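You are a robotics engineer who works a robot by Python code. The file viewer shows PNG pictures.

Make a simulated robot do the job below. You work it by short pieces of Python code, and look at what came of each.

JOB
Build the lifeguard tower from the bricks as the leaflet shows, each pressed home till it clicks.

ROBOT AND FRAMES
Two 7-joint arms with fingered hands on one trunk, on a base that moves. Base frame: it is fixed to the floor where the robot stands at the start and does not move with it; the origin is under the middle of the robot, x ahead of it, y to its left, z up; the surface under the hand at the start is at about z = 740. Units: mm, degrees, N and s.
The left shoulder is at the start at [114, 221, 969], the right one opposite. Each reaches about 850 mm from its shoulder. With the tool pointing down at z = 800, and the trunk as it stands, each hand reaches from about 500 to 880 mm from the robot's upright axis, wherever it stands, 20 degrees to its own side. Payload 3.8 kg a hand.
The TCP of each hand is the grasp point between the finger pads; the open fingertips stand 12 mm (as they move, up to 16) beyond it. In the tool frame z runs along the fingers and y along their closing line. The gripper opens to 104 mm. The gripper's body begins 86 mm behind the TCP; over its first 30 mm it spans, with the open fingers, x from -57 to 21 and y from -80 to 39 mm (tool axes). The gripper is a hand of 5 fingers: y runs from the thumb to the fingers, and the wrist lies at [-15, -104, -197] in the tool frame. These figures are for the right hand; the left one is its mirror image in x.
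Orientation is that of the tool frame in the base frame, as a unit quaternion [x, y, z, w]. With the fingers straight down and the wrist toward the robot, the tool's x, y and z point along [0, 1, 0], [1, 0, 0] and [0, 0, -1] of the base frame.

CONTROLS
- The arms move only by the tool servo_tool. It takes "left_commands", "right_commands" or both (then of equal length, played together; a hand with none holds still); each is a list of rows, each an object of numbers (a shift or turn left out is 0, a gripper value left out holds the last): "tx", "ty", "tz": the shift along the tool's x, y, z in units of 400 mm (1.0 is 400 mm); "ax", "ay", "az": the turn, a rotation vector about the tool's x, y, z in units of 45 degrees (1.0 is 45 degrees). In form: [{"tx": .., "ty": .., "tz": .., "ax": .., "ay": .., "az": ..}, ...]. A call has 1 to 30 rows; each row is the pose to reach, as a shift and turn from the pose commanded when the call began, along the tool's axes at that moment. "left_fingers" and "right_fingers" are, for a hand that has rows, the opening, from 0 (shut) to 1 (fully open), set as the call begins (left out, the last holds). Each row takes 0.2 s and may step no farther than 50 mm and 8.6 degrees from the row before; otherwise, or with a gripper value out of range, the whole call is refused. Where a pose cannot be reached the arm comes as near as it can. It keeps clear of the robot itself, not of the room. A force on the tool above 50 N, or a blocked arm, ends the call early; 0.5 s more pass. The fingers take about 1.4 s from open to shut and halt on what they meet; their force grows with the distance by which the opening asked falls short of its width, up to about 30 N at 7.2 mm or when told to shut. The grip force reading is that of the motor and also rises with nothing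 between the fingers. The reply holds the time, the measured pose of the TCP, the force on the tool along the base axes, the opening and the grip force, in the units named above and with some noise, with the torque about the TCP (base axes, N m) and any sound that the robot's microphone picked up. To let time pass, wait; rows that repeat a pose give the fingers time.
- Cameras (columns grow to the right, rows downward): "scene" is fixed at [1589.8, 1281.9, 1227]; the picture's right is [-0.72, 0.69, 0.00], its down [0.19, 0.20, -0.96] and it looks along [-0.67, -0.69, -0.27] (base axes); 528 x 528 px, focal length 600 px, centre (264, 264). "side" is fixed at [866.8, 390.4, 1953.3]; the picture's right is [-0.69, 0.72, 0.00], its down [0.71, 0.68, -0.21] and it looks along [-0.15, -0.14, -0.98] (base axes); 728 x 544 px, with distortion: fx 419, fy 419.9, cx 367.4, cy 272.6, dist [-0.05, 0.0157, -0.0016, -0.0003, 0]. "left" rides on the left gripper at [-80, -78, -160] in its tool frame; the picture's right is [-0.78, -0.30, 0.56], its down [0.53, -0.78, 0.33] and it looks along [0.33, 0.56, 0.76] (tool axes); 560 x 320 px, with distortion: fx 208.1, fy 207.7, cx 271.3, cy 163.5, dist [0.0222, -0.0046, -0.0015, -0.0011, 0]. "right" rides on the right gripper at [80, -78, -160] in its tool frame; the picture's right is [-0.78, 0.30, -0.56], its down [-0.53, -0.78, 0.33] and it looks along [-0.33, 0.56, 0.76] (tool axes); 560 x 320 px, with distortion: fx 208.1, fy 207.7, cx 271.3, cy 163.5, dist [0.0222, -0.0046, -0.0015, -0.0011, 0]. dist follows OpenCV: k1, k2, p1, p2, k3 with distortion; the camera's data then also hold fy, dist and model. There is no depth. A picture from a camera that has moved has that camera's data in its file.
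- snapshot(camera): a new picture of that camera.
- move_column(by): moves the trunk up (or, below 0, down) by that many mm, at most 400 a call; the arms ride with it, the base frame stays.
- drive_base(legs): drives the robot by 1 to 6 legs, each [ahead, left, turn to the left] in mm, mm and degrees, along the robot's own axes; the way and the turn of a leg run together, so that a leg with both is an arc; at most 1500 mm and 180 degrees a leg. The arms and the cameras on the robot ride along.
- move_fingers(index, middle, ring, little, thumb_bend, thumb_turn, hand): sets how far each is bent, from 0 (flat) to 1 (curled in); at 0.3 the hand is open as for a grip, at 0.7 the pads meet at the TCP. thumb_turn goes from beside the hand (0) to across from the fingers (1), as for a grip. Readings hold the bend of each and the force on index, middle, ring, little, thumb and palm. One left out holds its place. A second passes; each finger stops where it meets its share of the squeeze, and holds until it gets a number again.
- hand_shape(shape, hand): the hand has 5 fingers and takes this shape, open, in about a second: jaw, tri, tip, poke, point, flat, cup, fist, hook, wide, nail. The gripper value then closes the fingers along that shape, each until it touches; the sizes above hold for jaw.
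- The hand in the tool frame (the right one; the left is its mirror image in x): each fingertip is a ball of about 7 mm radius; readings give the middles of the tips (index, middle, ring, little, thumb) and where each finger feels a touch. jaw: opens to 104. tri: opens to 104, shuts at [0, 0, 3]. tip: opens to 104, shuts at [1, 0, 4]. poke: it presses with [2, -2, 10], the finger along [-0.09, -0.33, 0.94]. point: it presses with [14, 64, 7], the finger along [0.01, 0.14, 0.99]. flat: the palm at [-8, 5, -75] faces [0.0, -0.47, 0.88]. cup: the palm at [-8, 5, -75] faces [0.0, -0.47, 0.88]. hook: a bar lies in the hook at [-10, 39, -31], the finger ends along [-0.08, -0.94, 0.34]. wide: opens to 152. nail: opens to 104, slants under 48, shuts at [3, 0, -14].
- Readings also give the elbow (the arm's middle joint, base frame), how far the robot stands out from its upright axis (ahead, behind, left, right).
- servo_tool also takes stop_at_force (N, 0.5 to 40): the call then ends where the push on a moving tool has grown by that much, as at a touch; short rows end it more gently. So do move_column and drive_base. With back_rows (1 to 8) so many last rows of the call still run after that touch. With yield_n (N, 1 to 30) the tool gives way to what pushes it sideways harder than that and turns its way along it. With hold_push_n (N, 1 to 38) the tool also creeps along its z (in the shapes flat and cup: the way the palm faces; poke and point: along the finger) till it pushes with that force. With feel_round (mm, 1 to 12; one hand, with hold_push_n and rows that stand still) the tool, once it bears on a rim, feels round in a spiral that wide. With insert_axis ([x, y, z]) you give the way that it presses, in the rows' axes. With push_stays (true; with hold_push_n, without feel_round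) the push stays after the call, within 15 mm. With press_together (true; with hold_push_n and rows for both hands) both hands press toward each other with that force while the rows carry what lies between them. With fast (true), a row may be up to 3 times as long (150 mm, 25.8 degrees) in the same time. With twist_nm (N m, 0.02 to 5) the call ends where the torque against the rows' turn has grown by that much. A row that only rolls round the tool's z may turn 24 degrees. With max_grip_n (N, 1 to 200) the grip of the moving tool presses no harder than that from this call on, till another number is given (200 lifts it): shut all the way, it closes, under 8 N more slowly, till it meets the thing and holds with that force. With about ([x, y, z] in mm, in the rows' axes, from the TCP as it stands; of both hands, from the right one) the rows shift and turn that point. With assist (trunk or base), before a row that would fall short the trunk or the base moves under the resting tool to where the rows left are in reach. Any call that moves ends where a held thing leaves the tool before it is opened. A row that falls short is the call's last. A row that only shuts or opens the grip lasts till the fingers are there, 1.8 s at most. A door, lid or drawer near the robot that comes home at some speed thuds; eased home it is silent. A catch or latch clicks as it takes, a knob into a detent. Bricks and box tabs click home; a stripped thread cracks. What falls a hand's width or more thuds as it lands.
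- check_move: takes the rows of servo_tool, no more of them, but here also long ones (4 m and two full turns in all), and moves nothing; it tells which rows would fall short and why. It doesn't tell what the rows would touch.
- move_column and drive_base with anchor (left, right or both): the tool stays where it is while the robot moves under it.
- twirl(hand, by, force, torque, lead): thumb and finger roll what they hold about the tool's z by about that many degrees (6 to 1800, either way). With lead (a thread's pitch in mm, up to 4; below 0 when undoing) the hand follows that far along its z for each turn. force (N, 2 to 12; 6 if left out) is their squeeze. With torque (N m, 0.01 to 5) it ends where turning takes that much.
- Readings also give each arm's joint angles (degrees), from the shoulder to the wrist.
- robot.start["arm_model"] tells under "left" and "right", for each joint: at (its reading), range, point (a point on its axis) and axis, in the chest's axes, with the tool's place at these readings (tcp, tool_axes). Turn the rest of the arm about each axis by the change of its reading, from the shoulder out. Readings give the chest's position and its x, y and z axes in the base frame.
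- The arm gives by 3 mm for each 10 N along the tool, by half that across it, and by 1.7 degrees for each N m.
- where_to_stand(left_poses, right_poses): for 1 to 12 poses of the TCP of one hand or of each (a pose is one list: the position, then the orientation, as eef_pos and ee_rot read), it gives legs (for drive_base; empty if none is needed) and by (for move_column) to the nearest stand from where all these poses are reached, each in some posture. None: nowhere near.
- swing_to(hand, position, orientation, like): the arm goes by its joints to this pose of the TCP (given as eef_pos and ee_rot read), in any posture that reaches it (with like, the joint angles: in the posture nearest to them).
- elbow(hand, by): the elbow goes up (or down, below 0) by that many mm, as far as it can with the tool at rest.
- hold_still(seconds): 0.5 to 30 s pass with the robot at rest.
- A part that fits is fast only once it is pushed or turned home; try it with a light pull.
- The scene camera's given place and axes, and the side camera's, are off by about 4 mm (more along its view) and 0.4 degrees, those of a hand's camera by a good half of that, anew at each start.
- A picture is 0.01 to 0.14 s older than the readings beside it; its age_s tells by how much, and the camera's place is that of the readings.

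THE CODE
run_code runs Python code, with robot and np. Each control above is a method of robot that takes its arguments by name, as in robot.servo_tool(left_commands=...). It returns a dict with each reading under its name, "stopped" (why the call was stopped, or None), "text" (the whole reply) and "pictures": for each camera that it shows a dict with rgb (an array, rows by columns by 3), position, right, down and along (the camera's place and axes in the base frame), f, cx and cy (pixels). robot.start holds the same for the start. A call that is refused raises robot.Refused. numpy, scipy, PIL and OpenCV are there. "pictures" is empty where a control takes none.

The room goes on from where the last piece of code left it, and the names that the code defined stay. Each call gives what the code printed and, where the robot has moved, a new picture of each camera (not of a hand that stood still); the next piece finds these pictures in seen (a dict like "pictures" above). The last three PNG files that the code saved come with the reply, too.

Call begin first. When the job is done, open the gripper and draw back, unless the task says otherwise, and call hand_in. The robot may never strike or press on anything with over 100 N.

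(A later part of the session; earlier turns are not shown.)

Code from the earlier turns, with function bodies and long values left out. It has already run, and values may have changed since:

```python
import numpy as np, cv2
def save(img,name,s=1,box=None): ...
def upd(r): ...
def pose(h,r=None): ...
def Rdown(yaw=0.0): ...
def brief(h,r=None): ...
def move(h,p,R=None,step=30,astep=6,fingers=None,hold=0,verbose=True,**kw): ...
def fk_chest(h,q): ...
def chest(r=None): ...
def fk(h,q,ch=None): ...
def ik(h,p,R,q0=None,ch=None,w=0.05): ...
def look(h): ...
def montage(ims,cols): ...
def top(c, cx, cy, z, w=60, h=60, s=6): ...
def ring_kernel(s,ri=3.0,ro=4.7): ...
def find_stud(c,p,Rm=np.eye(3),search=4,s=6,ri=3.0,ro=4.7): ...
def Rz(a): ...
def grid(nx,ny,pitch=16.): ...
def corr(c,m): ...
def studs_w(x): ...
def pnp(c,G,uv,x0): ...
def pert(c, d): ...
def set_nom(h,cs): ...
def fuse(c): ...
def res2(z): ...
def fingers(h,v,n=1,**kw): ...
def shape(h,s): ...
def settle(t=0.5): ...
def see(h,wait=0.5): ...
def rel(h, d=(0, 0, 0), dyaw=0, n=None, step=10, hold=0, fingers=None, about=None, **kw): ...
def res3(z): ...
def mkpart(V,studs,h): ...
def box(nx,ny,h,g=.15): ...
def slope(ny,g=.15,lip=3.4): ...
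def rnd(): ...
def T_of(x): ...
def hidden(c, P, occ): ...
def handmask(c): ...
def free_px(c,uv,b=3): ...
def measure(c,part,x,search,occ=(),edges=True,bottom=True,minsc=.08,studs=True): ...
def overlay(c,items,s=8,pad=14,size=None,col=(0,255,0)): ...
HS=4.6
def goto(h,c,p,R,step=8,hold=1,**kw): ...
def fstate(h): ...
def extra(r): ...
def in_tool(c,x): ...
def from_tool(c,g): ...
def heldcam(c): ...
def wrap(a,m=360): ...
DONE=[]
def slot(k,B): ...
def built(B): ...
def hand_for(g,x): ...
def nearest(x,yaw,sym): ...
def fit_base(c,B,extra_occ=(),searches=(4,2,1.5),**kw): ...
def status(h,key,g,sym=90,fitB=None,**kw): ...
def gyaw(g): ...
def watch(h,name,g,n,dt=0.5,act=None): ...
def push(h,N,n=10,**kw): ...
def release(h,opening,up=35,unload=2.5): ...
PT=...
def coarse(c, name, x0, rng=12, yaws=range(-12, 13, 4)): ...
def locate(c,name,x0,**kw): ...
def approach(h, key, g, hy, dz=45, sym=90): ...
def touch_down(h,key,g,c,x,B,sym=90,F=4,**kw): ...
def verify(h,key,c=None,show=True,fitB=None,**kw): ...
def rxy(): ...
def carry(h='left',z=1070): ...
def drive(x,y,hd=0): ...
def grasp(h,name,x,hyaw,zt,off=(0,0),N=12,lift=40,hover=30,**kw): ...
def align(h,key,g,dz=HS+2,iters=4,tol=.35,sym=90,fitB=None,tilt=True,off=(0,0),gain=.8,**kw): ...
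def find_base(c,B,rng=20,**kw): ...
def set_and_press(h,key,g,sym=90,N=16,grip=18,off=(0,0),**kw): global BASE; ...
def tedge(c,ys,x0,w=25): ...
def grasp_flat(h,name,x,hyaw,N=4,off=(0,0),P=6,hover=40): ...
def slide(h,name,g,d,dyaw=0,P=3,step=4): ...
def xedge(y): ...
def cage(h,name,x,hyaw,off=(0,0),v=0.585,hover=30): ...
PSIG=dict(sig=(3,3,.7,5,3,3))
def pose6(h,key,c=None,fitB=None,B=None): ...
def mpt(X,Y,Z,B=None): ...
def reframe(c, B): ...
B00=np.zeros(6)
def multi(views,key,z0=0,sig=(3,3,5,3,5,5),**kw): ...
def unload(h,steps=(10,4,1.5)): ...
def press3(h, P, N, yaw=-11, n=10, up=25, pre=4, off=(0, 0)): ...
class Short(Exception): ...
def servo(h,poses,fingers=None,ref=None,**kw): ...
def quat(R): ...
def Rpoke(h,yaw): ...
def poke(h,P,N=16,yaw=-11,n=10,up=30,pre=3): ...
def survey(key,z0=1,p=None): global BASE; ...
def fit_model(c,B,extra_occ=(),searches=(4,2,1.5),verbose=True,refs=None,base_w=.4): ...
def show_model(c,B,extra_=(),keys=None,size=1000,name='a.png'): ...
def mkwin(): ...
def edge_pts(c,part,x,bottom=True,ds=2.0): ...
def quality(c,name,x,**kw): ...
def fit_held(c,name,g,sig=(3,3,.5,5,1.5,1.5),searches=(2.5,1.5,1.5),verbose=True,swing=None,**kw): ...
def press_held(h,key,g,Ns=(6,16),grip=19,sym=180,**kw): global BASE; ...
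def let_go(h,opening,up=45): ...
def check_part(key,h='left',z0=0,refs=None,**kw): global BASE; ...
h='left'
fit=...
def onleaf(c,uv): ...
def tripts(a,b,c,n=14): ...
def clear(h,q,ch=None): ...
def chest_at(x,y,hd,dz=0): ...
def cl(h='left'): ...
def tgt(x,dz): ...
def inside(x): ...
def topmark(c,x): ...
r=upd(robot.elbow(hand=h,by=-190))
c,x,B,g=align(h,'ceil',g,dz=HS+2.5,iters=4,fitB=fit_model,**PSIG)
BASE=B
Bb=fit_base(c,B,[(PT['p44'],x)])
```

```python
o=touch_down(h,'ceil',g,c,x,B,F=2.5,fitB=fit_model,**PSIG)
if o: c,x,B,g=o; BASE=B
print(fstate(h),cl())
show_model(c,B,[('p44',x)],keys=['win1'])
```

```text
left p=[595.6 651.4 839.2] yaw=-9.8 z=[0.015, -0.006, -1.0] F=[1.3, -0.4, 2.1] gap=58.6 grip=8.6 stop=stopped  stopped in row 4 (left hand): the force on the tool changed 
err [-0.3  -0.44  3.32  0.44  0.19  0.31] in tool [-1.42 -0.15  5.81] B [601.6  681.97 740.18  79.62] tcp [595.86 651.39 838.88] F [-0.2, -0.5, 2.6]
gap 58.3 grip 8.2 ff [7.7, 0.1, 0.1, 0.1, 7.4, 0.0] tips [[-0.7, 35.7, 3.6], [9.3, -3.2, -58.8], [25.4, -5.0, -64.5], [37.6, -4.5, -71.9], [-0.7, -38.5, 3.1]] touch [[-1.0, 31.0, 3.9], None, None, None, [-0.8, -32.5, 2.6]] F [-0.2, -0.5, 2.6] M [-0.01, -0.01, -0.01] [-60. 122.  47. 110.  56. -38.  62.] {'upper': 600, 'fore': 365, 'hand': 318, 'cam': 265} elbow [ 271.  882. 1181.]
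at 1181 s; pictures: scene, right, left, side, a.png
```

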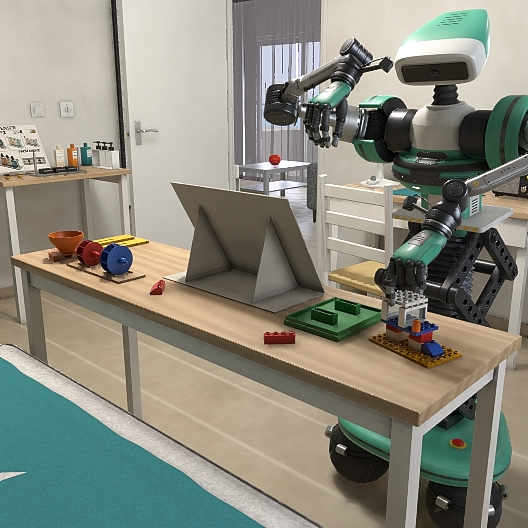

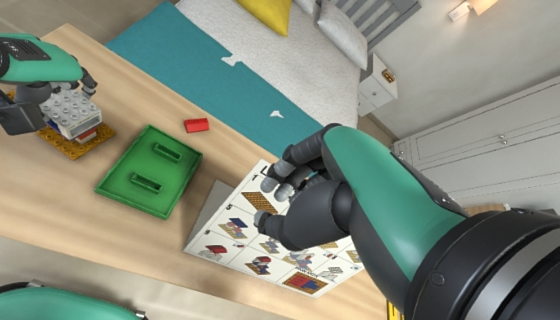

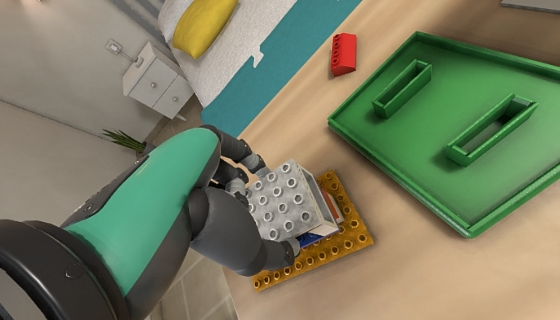

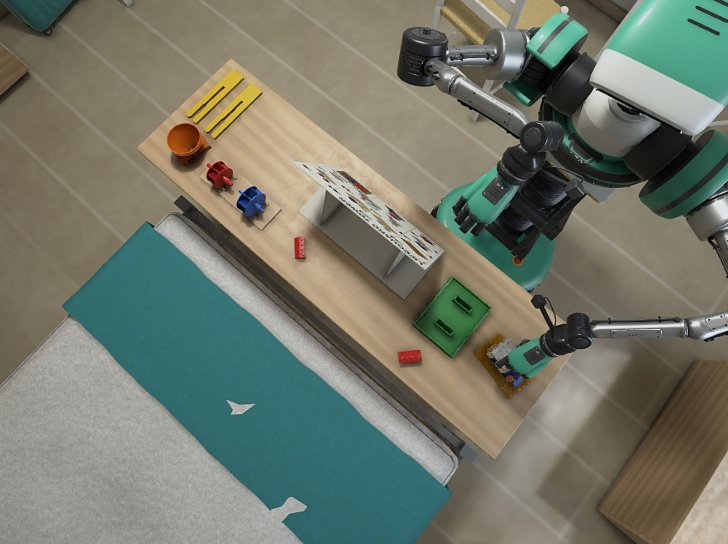

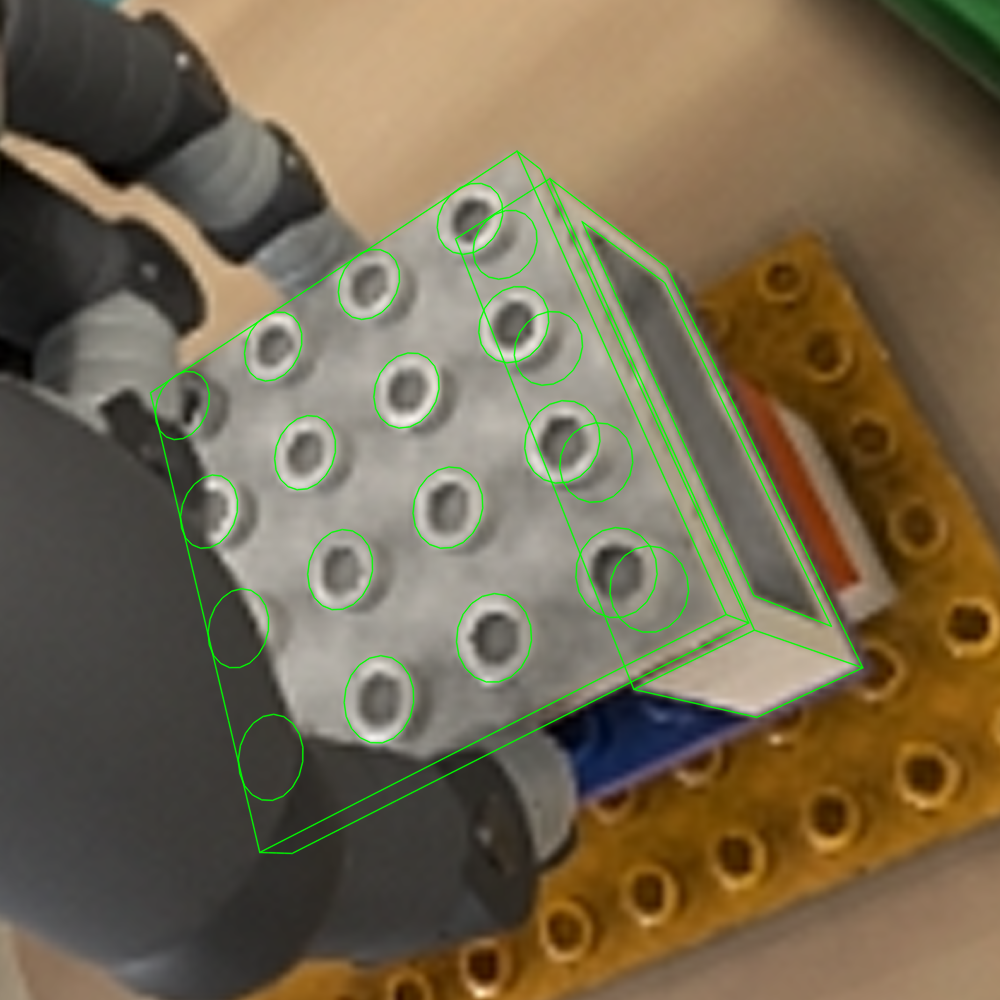

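```python
r=push(h,5.5,6); print(fstate(h))
c,x,B,g=status(h,'ceil',g,fitB=fit_model,**PSIG); BASE=B
unload(h,(3,1.5)); r=fingers(h,0.76,4); print(fstate(h),extra(r))
r=rel(h,(0,0,50),step=5,stop_at_force=4); print(brief(h),extra(r))
DONE.append('ceil')
c,x=check_part('ceil',z0=2.5); print(cl())
```

```text
push 5.5 left p=[595.9 652.6 838.2] yaw=-10.0 z=[0.018, -0.009, -1.0] F=[-1.1, -1.0, 7.4] gap=58.5 grip=8.2 stop=None | 
gap 58.5 grip 8.2 ff [7.2, 0.0, 0.1, 0.0, 7.9, 0.1] tips [[-0.7, 35.7, 3.6], [9.3, -3.2, -58.8], [25.4, -5.0, -64.5], [37.6, -4.5, -71.9], [-0.7, -38.5, 3.1]] touch [[0.6, 30.6, 4.3], None, None, None, [-0.3, -32.0, 2.8]] F [-1.1, -1.0, 7.4] M [-0.02, 0.0, 0.02]
err [-0.54 -0.63  3.92  0.29  0.11  0.32] in tool [-1.7  -0.32  4.65] B [602.17 682.93 740.35  79.58] tcp [596.39 652.43 838.5 ] F [-1.1, -0.7, 5.5]
gap 79.2 grip 0.0 ff [0.1, 0.0, 0.1, 0.0, 0.1, 0.0] tips [[-0.2, 45.5, 3.7], [9.1, -4.3, -47.6], [24.9, -6.8, -54.6], [36.4, -8.1, -62.1], [0.4, -47.6, 2.9]] touch None F [0.3, -0.3, 0.3] M [-0.01, -0.05, 0.0] 
left p=[596.9 652.6 890. ] yaw=-10.0 z=[0.016, -0.01, -1.0] F=[-1.1, -0.8, -0.5] gap=79.2 grip=0.1 stop=None 
model [602.48 682.57 740.75  79.56   0.03   0.06] [15, 1, 0, 0] [0, 19, 12, 42] mad 0.18
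ceil model frame (X,Y,Z,yaw,tiltX,tiltY) [-0.31  0.41  3.74  0.37 -0.55 -0.35]
[-52. 123.  43. 111.  64. -38.  58.] {'upper': 607, 'fore': 374, 'hand': 314, 'cam': 274} elbow [ 263.  880. 1219.]
at 1191 s; pictures: scene, left, side, b.png
```

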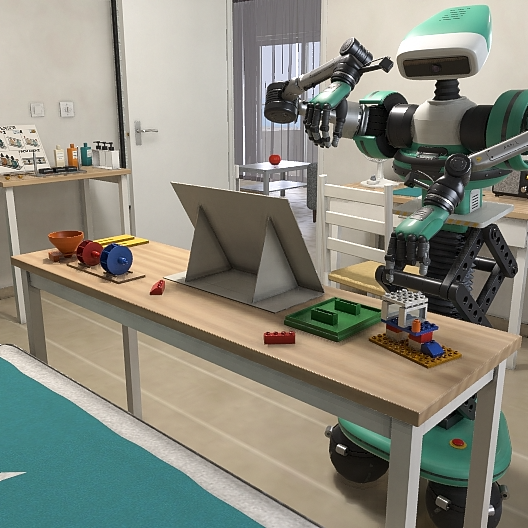

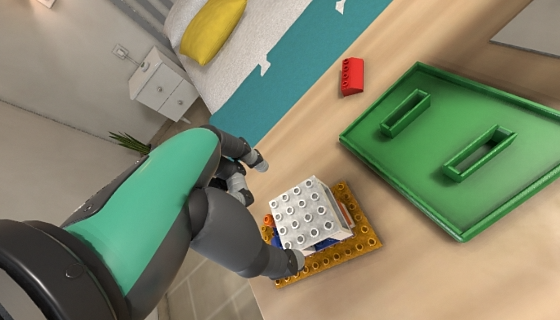

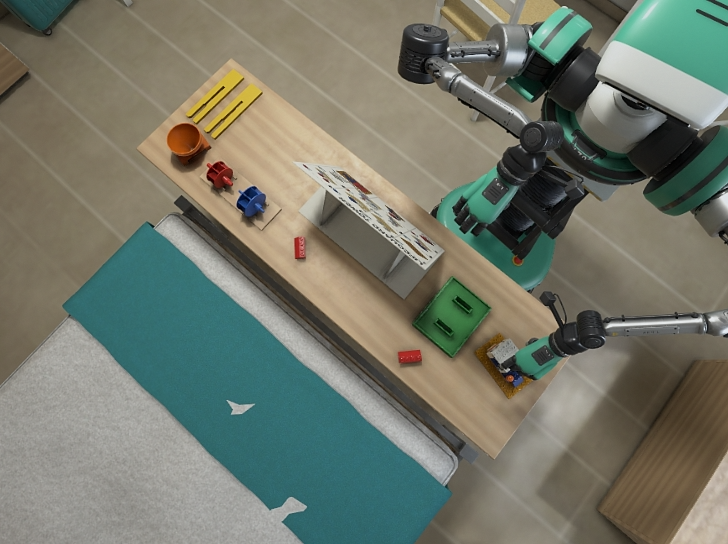

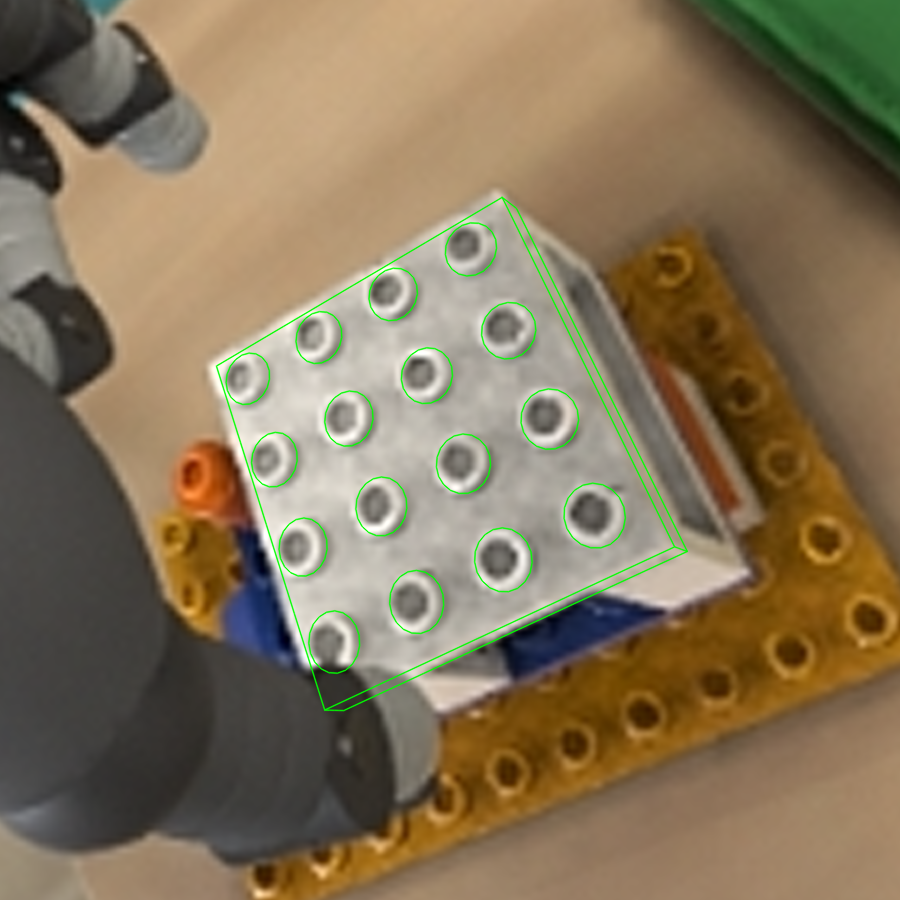

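```python
V=[(c,BASE)]
move(h,[640,800,1010],Rdown(-11),verbose=False)
r=upd(robot.swing_to(hand=h,position=[640.,800.,1010.],orientation=[float(v) for v in quat(Rdown(-11))],like=[50,56,-20,105,60,-85,15])); print(extra(r),cl())
drive(45,460,0)
for P,yw in [((640,760,900),-11),((720,700,830),-20),((610,790,800),-11)]:
    p,R=pose(h)
    move(h,[P[0],P[1],max(p[2],P[2])],Rdown(yw),verbose=False,stop_at_force=5)
    r=move(h,P,Rdown(yw),step=15,hold=1,stop_at_force=5,verbose=False); c=see(h); B=fit_model(c,BASE,refs=['deck','win1','win2'],searches=(6,2.5,1.5)); V.append((c,B)); print(cl())
    multi([(c,B)],'ceil',3.5,sig=(1,1,5,2,5,5),minsc=.05)
    if P[2]<890: move(h,[P[0],P[1],890],Rdown(yw),verbose=False)
cs,x=multi(V,'ceil',3.5,minsc=.05)
save(np.vstack([np.hstack([overlay(k,[('p44',x)],pad=20,size=600) for k in cs[:2]]),np.hstack([overlay(k,[('p44',x)],pad=20,size=600) for k in cs[2:]])]),'a.png')
```

```text
[ 57.  53. -20.  89.  61. -84.   2.] {'upper': 600, 'fore': 537, 'hand': 456, 'cam': 432} elbow [ 255.  874. 1049.]
at [ 39.6 459.1   0.2] None 
model [602.14 682.62 740.2   79.64  -0.06   0.18] [21, 7, 0, 0] [0, 63, 19, 22] mad 0.34
[ 46.  48. -26.  94.  51. -74.  10.] {'upper': 618, 'fore': 467, 'hand': 425, 'cam': 364} elbow [ 240.  886. 1003.]
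ceil model frame (X,Y,Z,yaw,tiltX,tiltY) [-0.28  0.82  5.13  0.5  -0.08 -1.36]
model [602.2  681.85 740.36  79.54  -0.     0.02] [11, 0, 0, 0] [0, 5, 0, 0] mad 0.11
[ 57.  29. -34.  66.  48. -62.  -7.] {'upper': 541, 'fore': 406, 'hand': 390, 'cam': 308} elbow [305. 809. 994.]
ceil model frame (X,Y,Z,yaw,tiltX,tiltY) [-0.43  0.09  3.25  0.4  -1.39 -0.63]
model [601.89 682.71 740.55  79.6   -0.04   0.28] [27, 9, 0, 0] [0, 58, 42, 36] mad 0.35
[ 30.  52. -23.  94.  50. -59.   8.] {'upper': 629, 'fore': 493, 'hand': 463, 'cam': 393} elbow [188. 902. 983.]
ceil model frame (X,Y,Z,yaw,tiltX,tiltY) [-1.12  0.26  3.54  0.46  0.06  0.06]
ceil model frame (X,Y,Z,yaw,tiltX,tiltY) [-0.73  0.53  4.03  0.56  0.11 -0.32]
at 1228 s; pictures: scene, right, left, side, a.png
```

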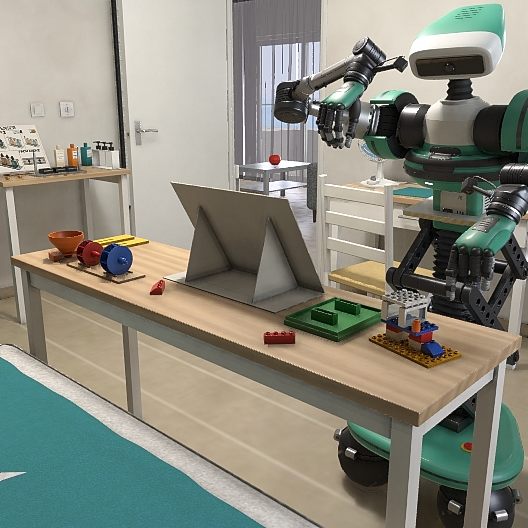

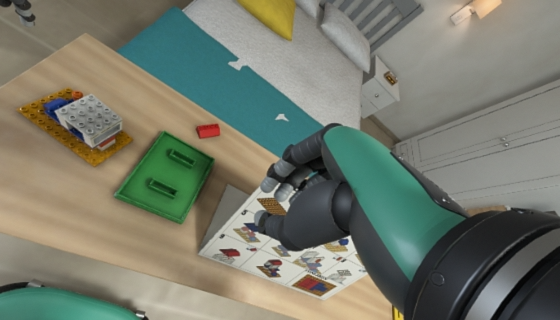

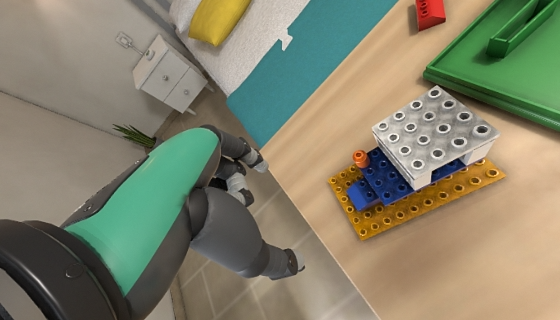

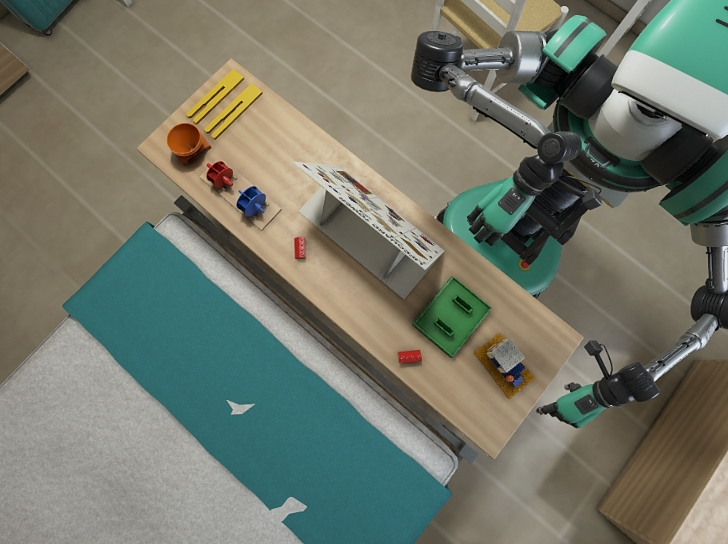

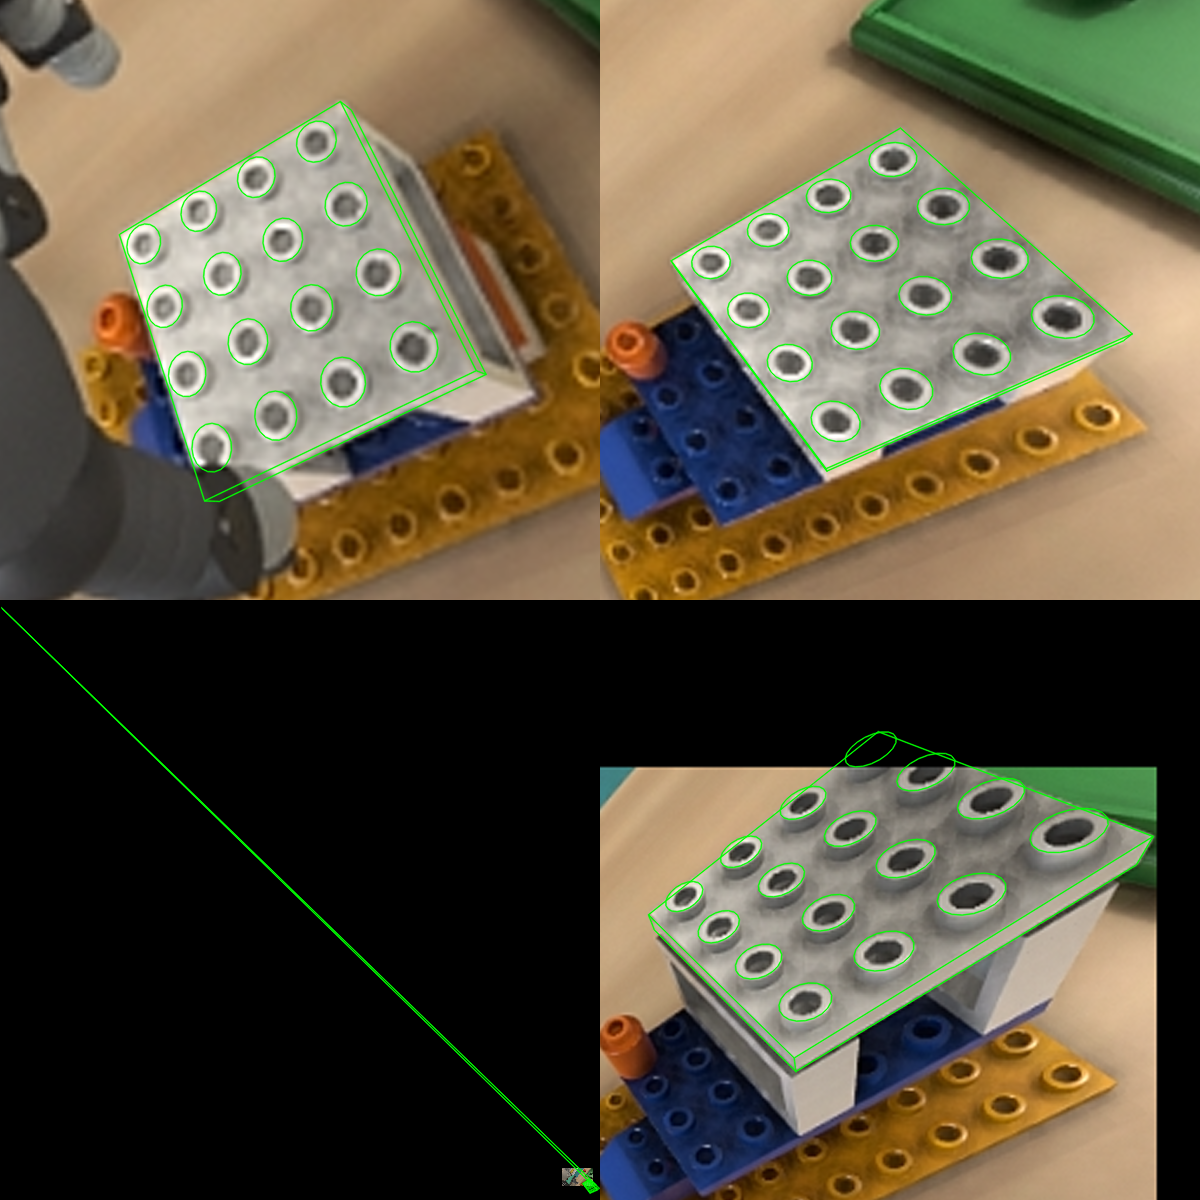

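```python
c,B=V[-1]
cc=reframe(c,B); occ=[(PT['p44'],x)]
for k in ('win1','win2'):
    xw=fit(cc,'win',slot(k,B00),sig=(2,2,.5,1,.3,.3),searches=(2,1.5),occ=occ+[(PT['win'],slot('win2' if k=='win1' else 'win1',B00))],minsc=.05); print(k,xw-slot(k,B00))
x1=fit(cc,'p44',x,sig=(2,2,2,2,1,1),searches=(2,1.5),minsc=.05); print(x1-slot('ceil',B00))
im=overlay(cc,[('p44',x1),('win',slot('win1',B00)),('win',slot('win2',B00))],pad=4,s=9); save(im,'a.png')
im=overlay(cc,[('p44',x1),('win',slot('win1',B00)),('win',slot('win2',B00))],pad=4,s=9,col=(0,255,0))
save(c['rgb'],'b.png',9,box=(365,90,505,205))
```

```text
win [-56.44  -0.31  51.13  -0.05   0.04  -0.  ] studs [0] edges [61] mad 0.21
win1 [-0.44 -0.31 -0.07 -0.05  0.04 -0.  ]
win [-8.39 -0.2  50.96 -0.43  0.07 -0.24] studs [0] edges [100] mad 0.26
win2 [-0.39 -0.2  -0.24 -0.43  0.07 -0.24]
p44 [-33.12   0.26  93.15   0.46   0.08   0.05] studs [14] edges [134] mad 0.29
[-1.12  0.26  3.55  0.46  0.08  0.05]
at 1228 s; pictures: a.png, b.png
```

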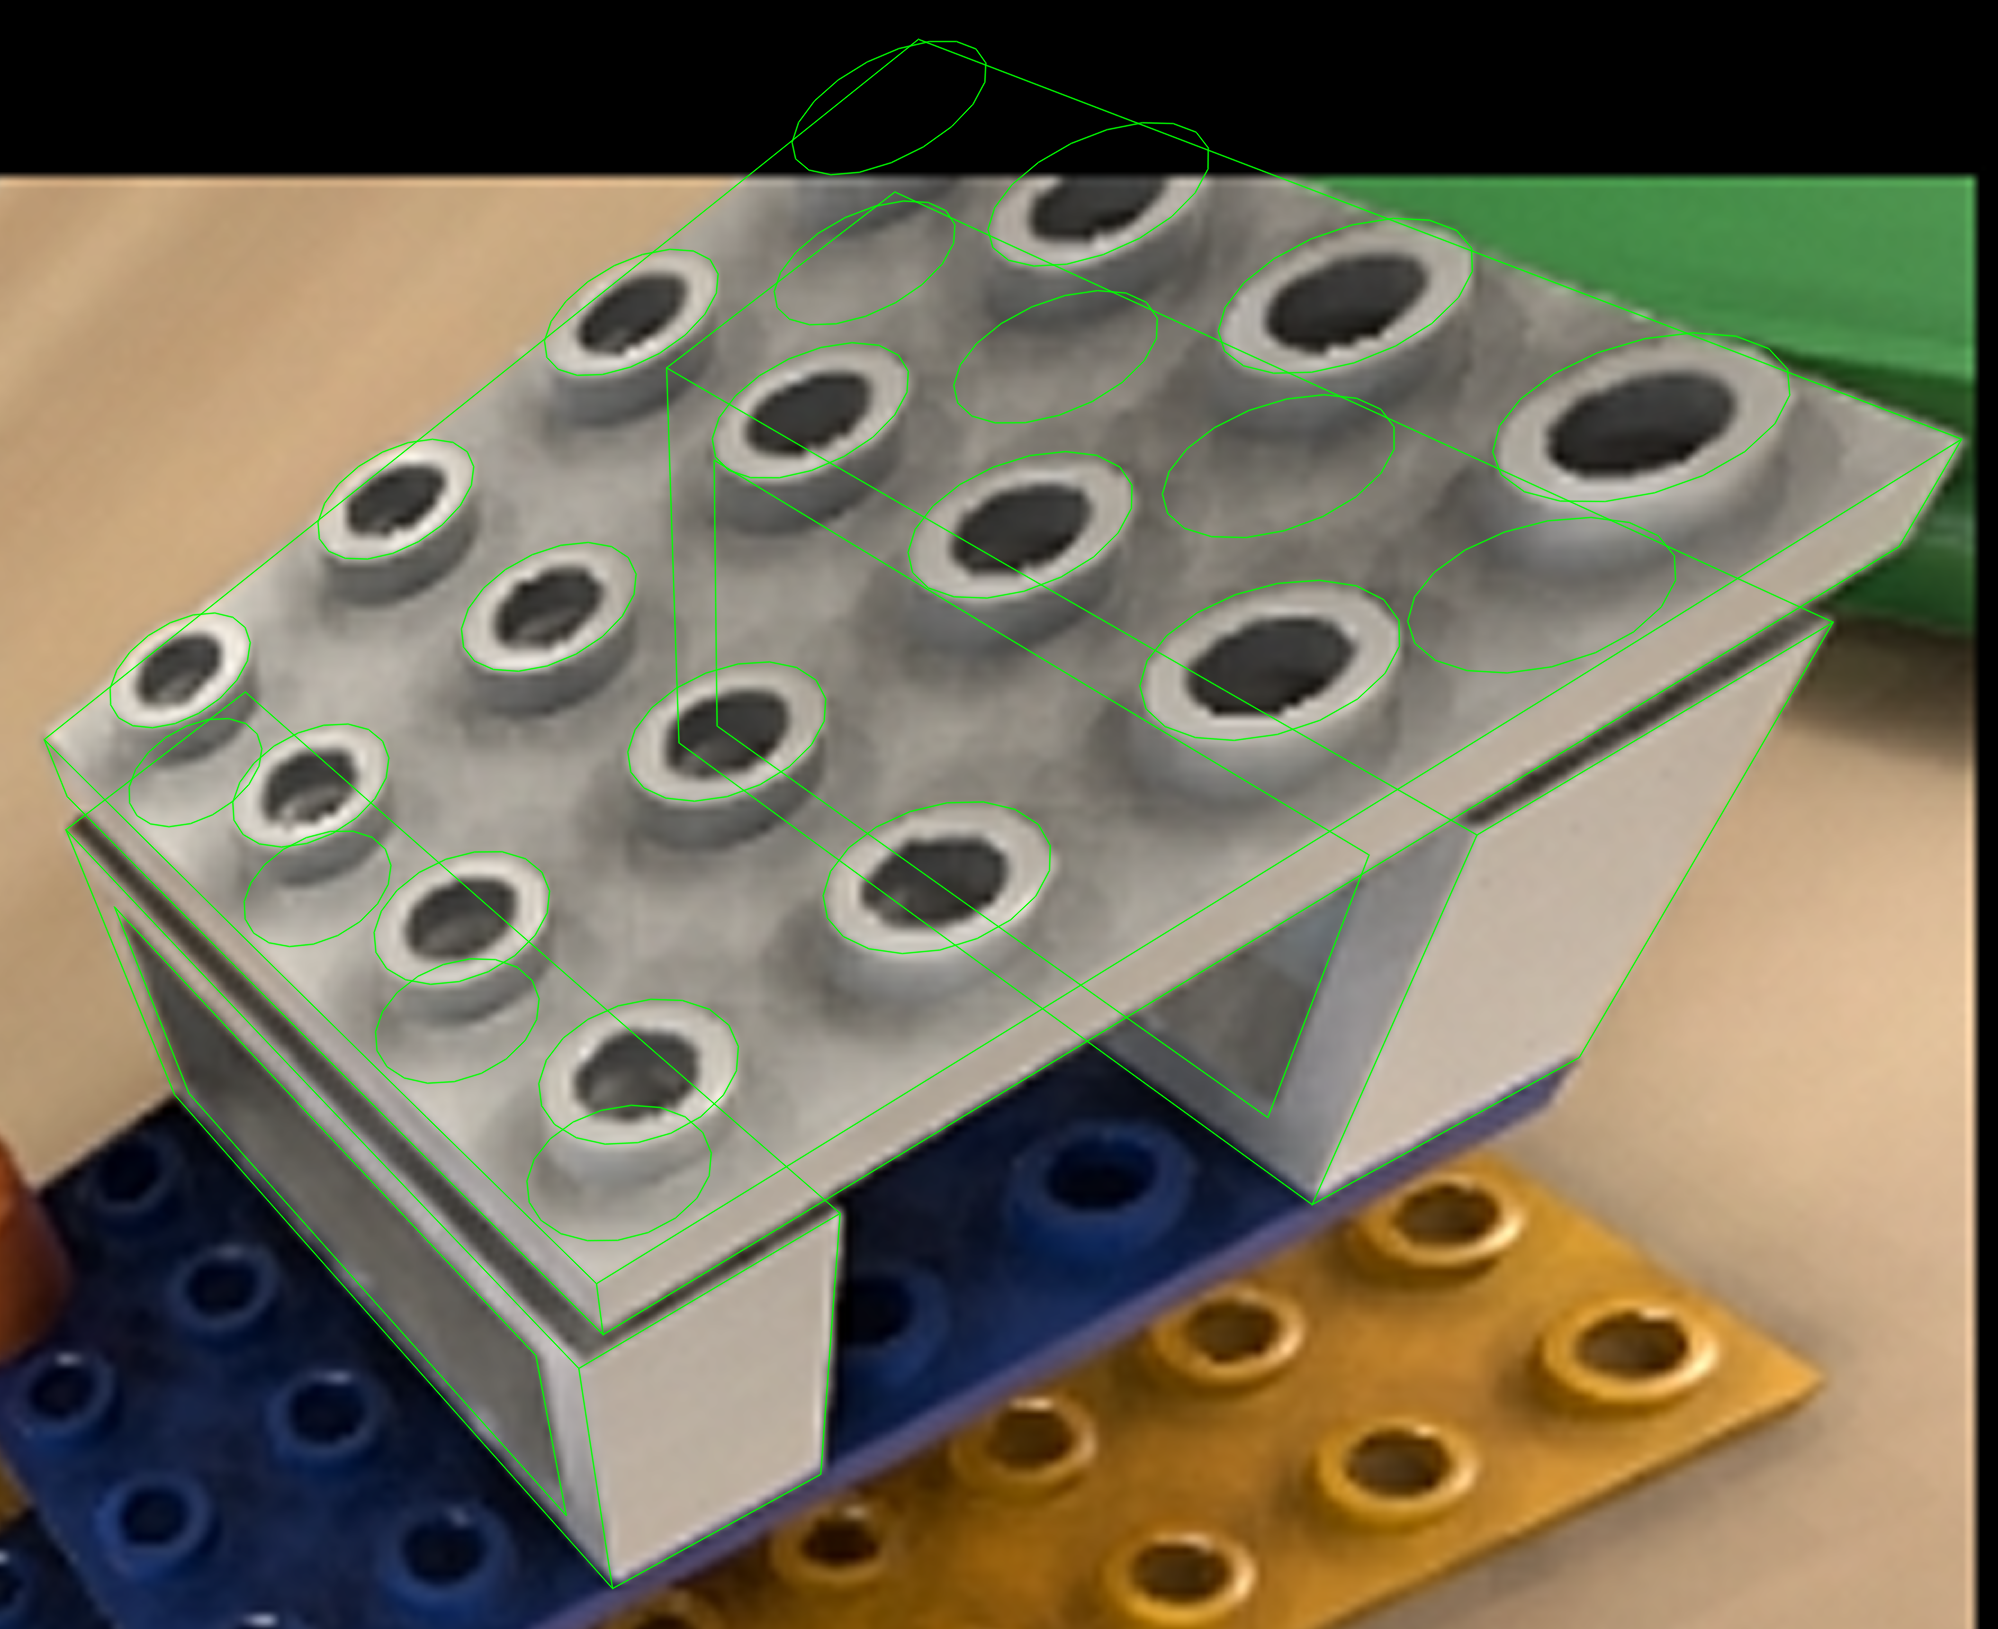

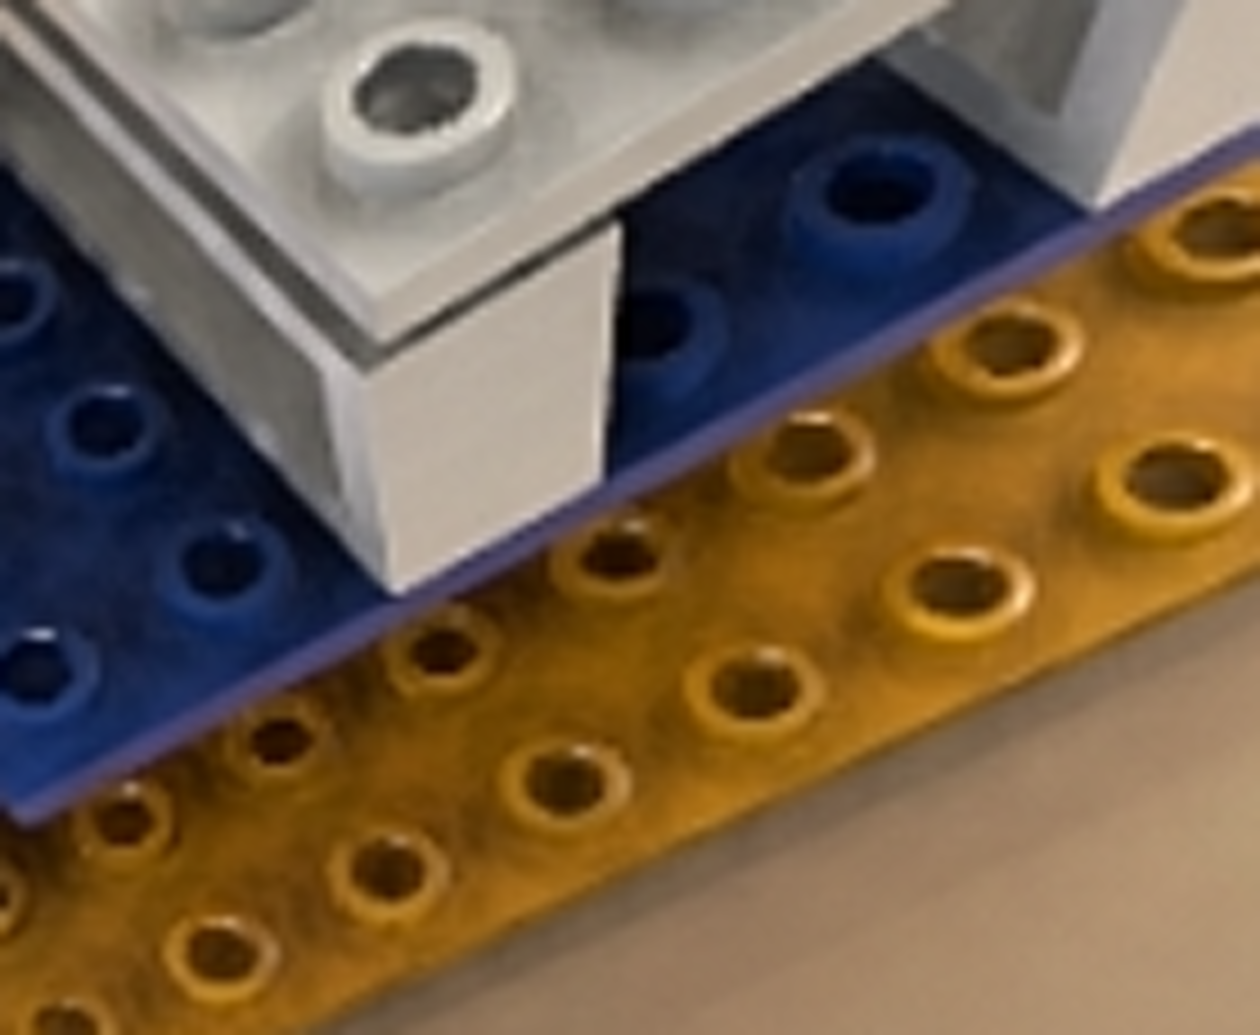

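```python
move(h,[610,790,900],Rdown(-11),verbose=False); shape(h,'poke'); settle(1.5)
move(h,mpt(3,3,96)+[0,0,60],Rpoke(h,-11),verbose=False,stop_at_force=5); print(cl())
c=see(h); BASE=fit_model(c,BASE,refs=['deck','win1','win2'],searches=(6,2.5,1.5))
r=poke(h,mpt(3,3,96+3.5),[10,20,30],up=45); print(extra(r))
c,x=check_part('ceil',z0=1.5); print(cl())
```

```text
[ 24.  47. -22. 119.  31. -56.  32.] {'upper': 627, 'fore': 410, 'hand': 312, 'cam': 309} elbow [176. 885. 958.]
model [601.43 682.53 740.8   79.68   0.09   0.15] [23, 5, 0, 0] [0, 31, 50, 41] mad 0.3
touch: tip rel [ 1.09 -0.91 -1.72] stopped in row 17 (left hand): the force 
push 10.0 left p=[595.  653.2 848. ] yaw=-10.5 z=[0.307, -0.151, -0.94] F=[0.8, -0.5, 10.6] gap=0.0 grip=0.1 stop=None | 
   tip rel [ 0.91 -1.02 -2.1 ] [12.8, 0.0, 0.0, 0.0, 0.0, 0.1]
push 20.0 left p=[595.2 652.9 846.8] yaw=-10.5 z=[0.322, -0.151, -0.935] F=[1.1, 1.7, 20.1] gap=0.0 grip=0.0 stop=None | 
   tip rel [ 1.15 -1.32 -3.27] [21.0, 0.1, 0.0, 0.1, 0.1, 0.0]
push 30.0 left p=[594.3 652.9 844.1] yaw=-10.5 z=[0.329, -0.155, -0.931] F=[0.9, 0.7, 30.3] gap=0.0 grip=0.0 stop=None | heard: click
   tip rel [-1.93 -0.68 -6.41] [30.8, 0.0, 0.0, 0.0, 0.0, 0.0]

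heard: click
model [601.31 682.72 740.31  79.59   0.1    0.13] [25, 5, 0, 0] [0, 31, 44, 46] mad 0.3
ceil model frame (X,Y,Z,yaw,tiltX,tiltY) [ 0.05  0.12  0.28 -0.05  0.49  0.31]
[ 24.  47. -21. 119.  31. -56.  30.] {'upper': 627, 'fore': 411, 'hand': 315, 'cam': 310} elbow [173. 887. 956.]
at 1261 s; pictures: scene, left, side, b.png
```

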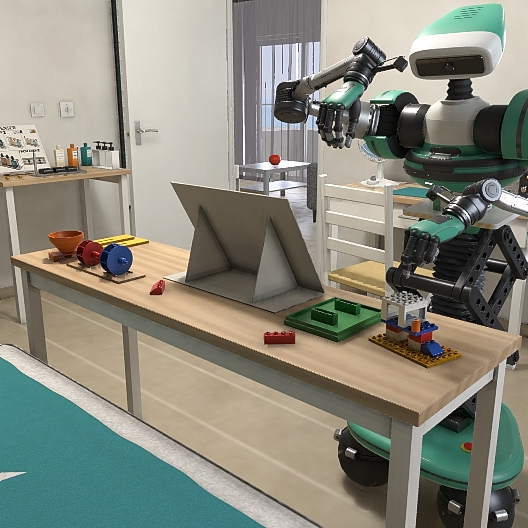

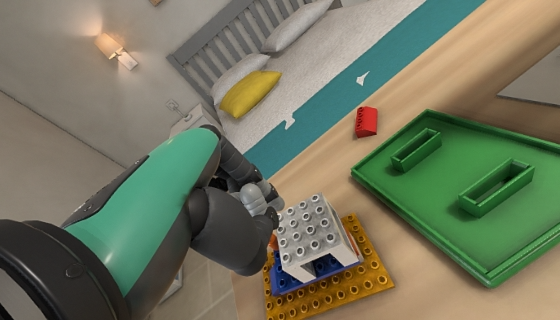

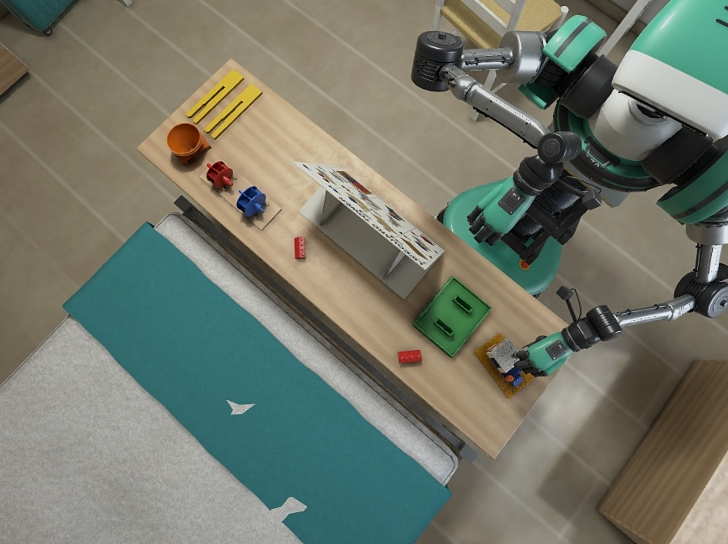

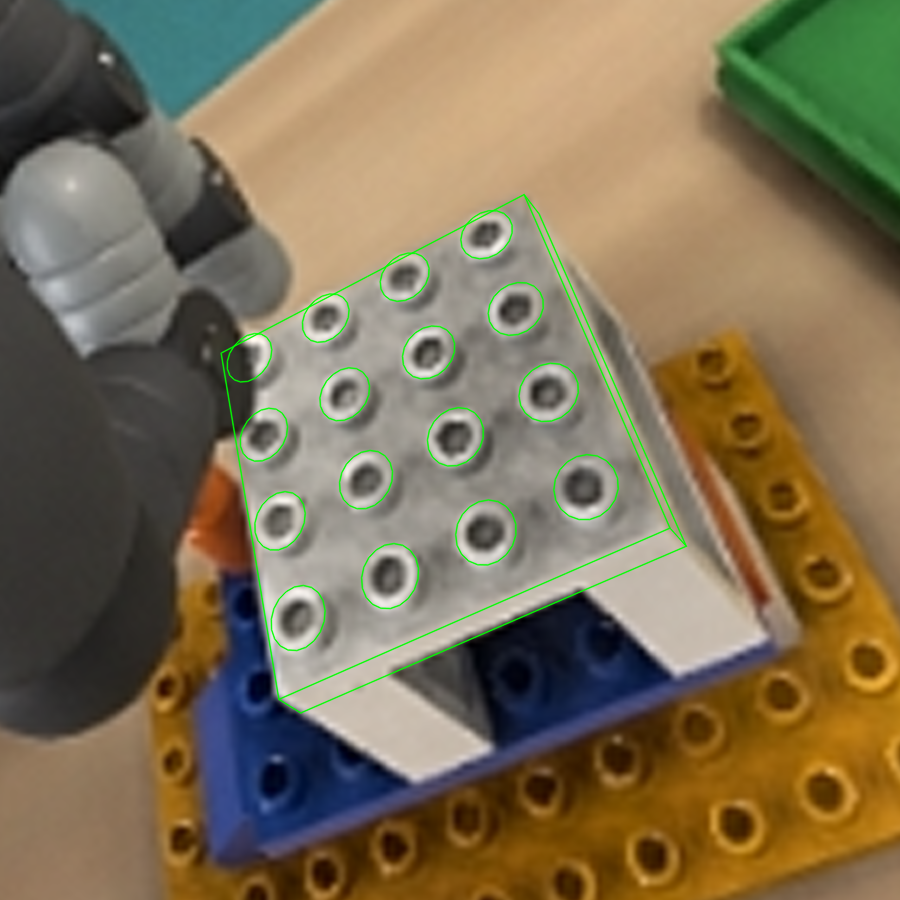

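```python
move(h,[610,790,905],Rdown(-11),verbose=False,stop_at_force=5); shape(h,'tip'); fingers(h,0.8,2)
move(h,[605,790,810],Rdown(-11),step=15,hold=1,stop_at_force=5,verbose=False)
c,x=check_part('ceil',z0=0.5)
save(c['rgb'],'a.png',6,box=(350,20,560,220))
```

```text
model [602.32 682.17 740.    79.43  -0.01   0.16] [27, 9, 0, 0] [0, 55, 37, 42] mad 0.35
ceil model frame (X,Y,Z,yaw,tiltX,tiltY) [-0.41 -0.41 -0.58  0.03  0.    0.19]
at 1274 s; pictures: scene, left, side, b.png, a.png
```

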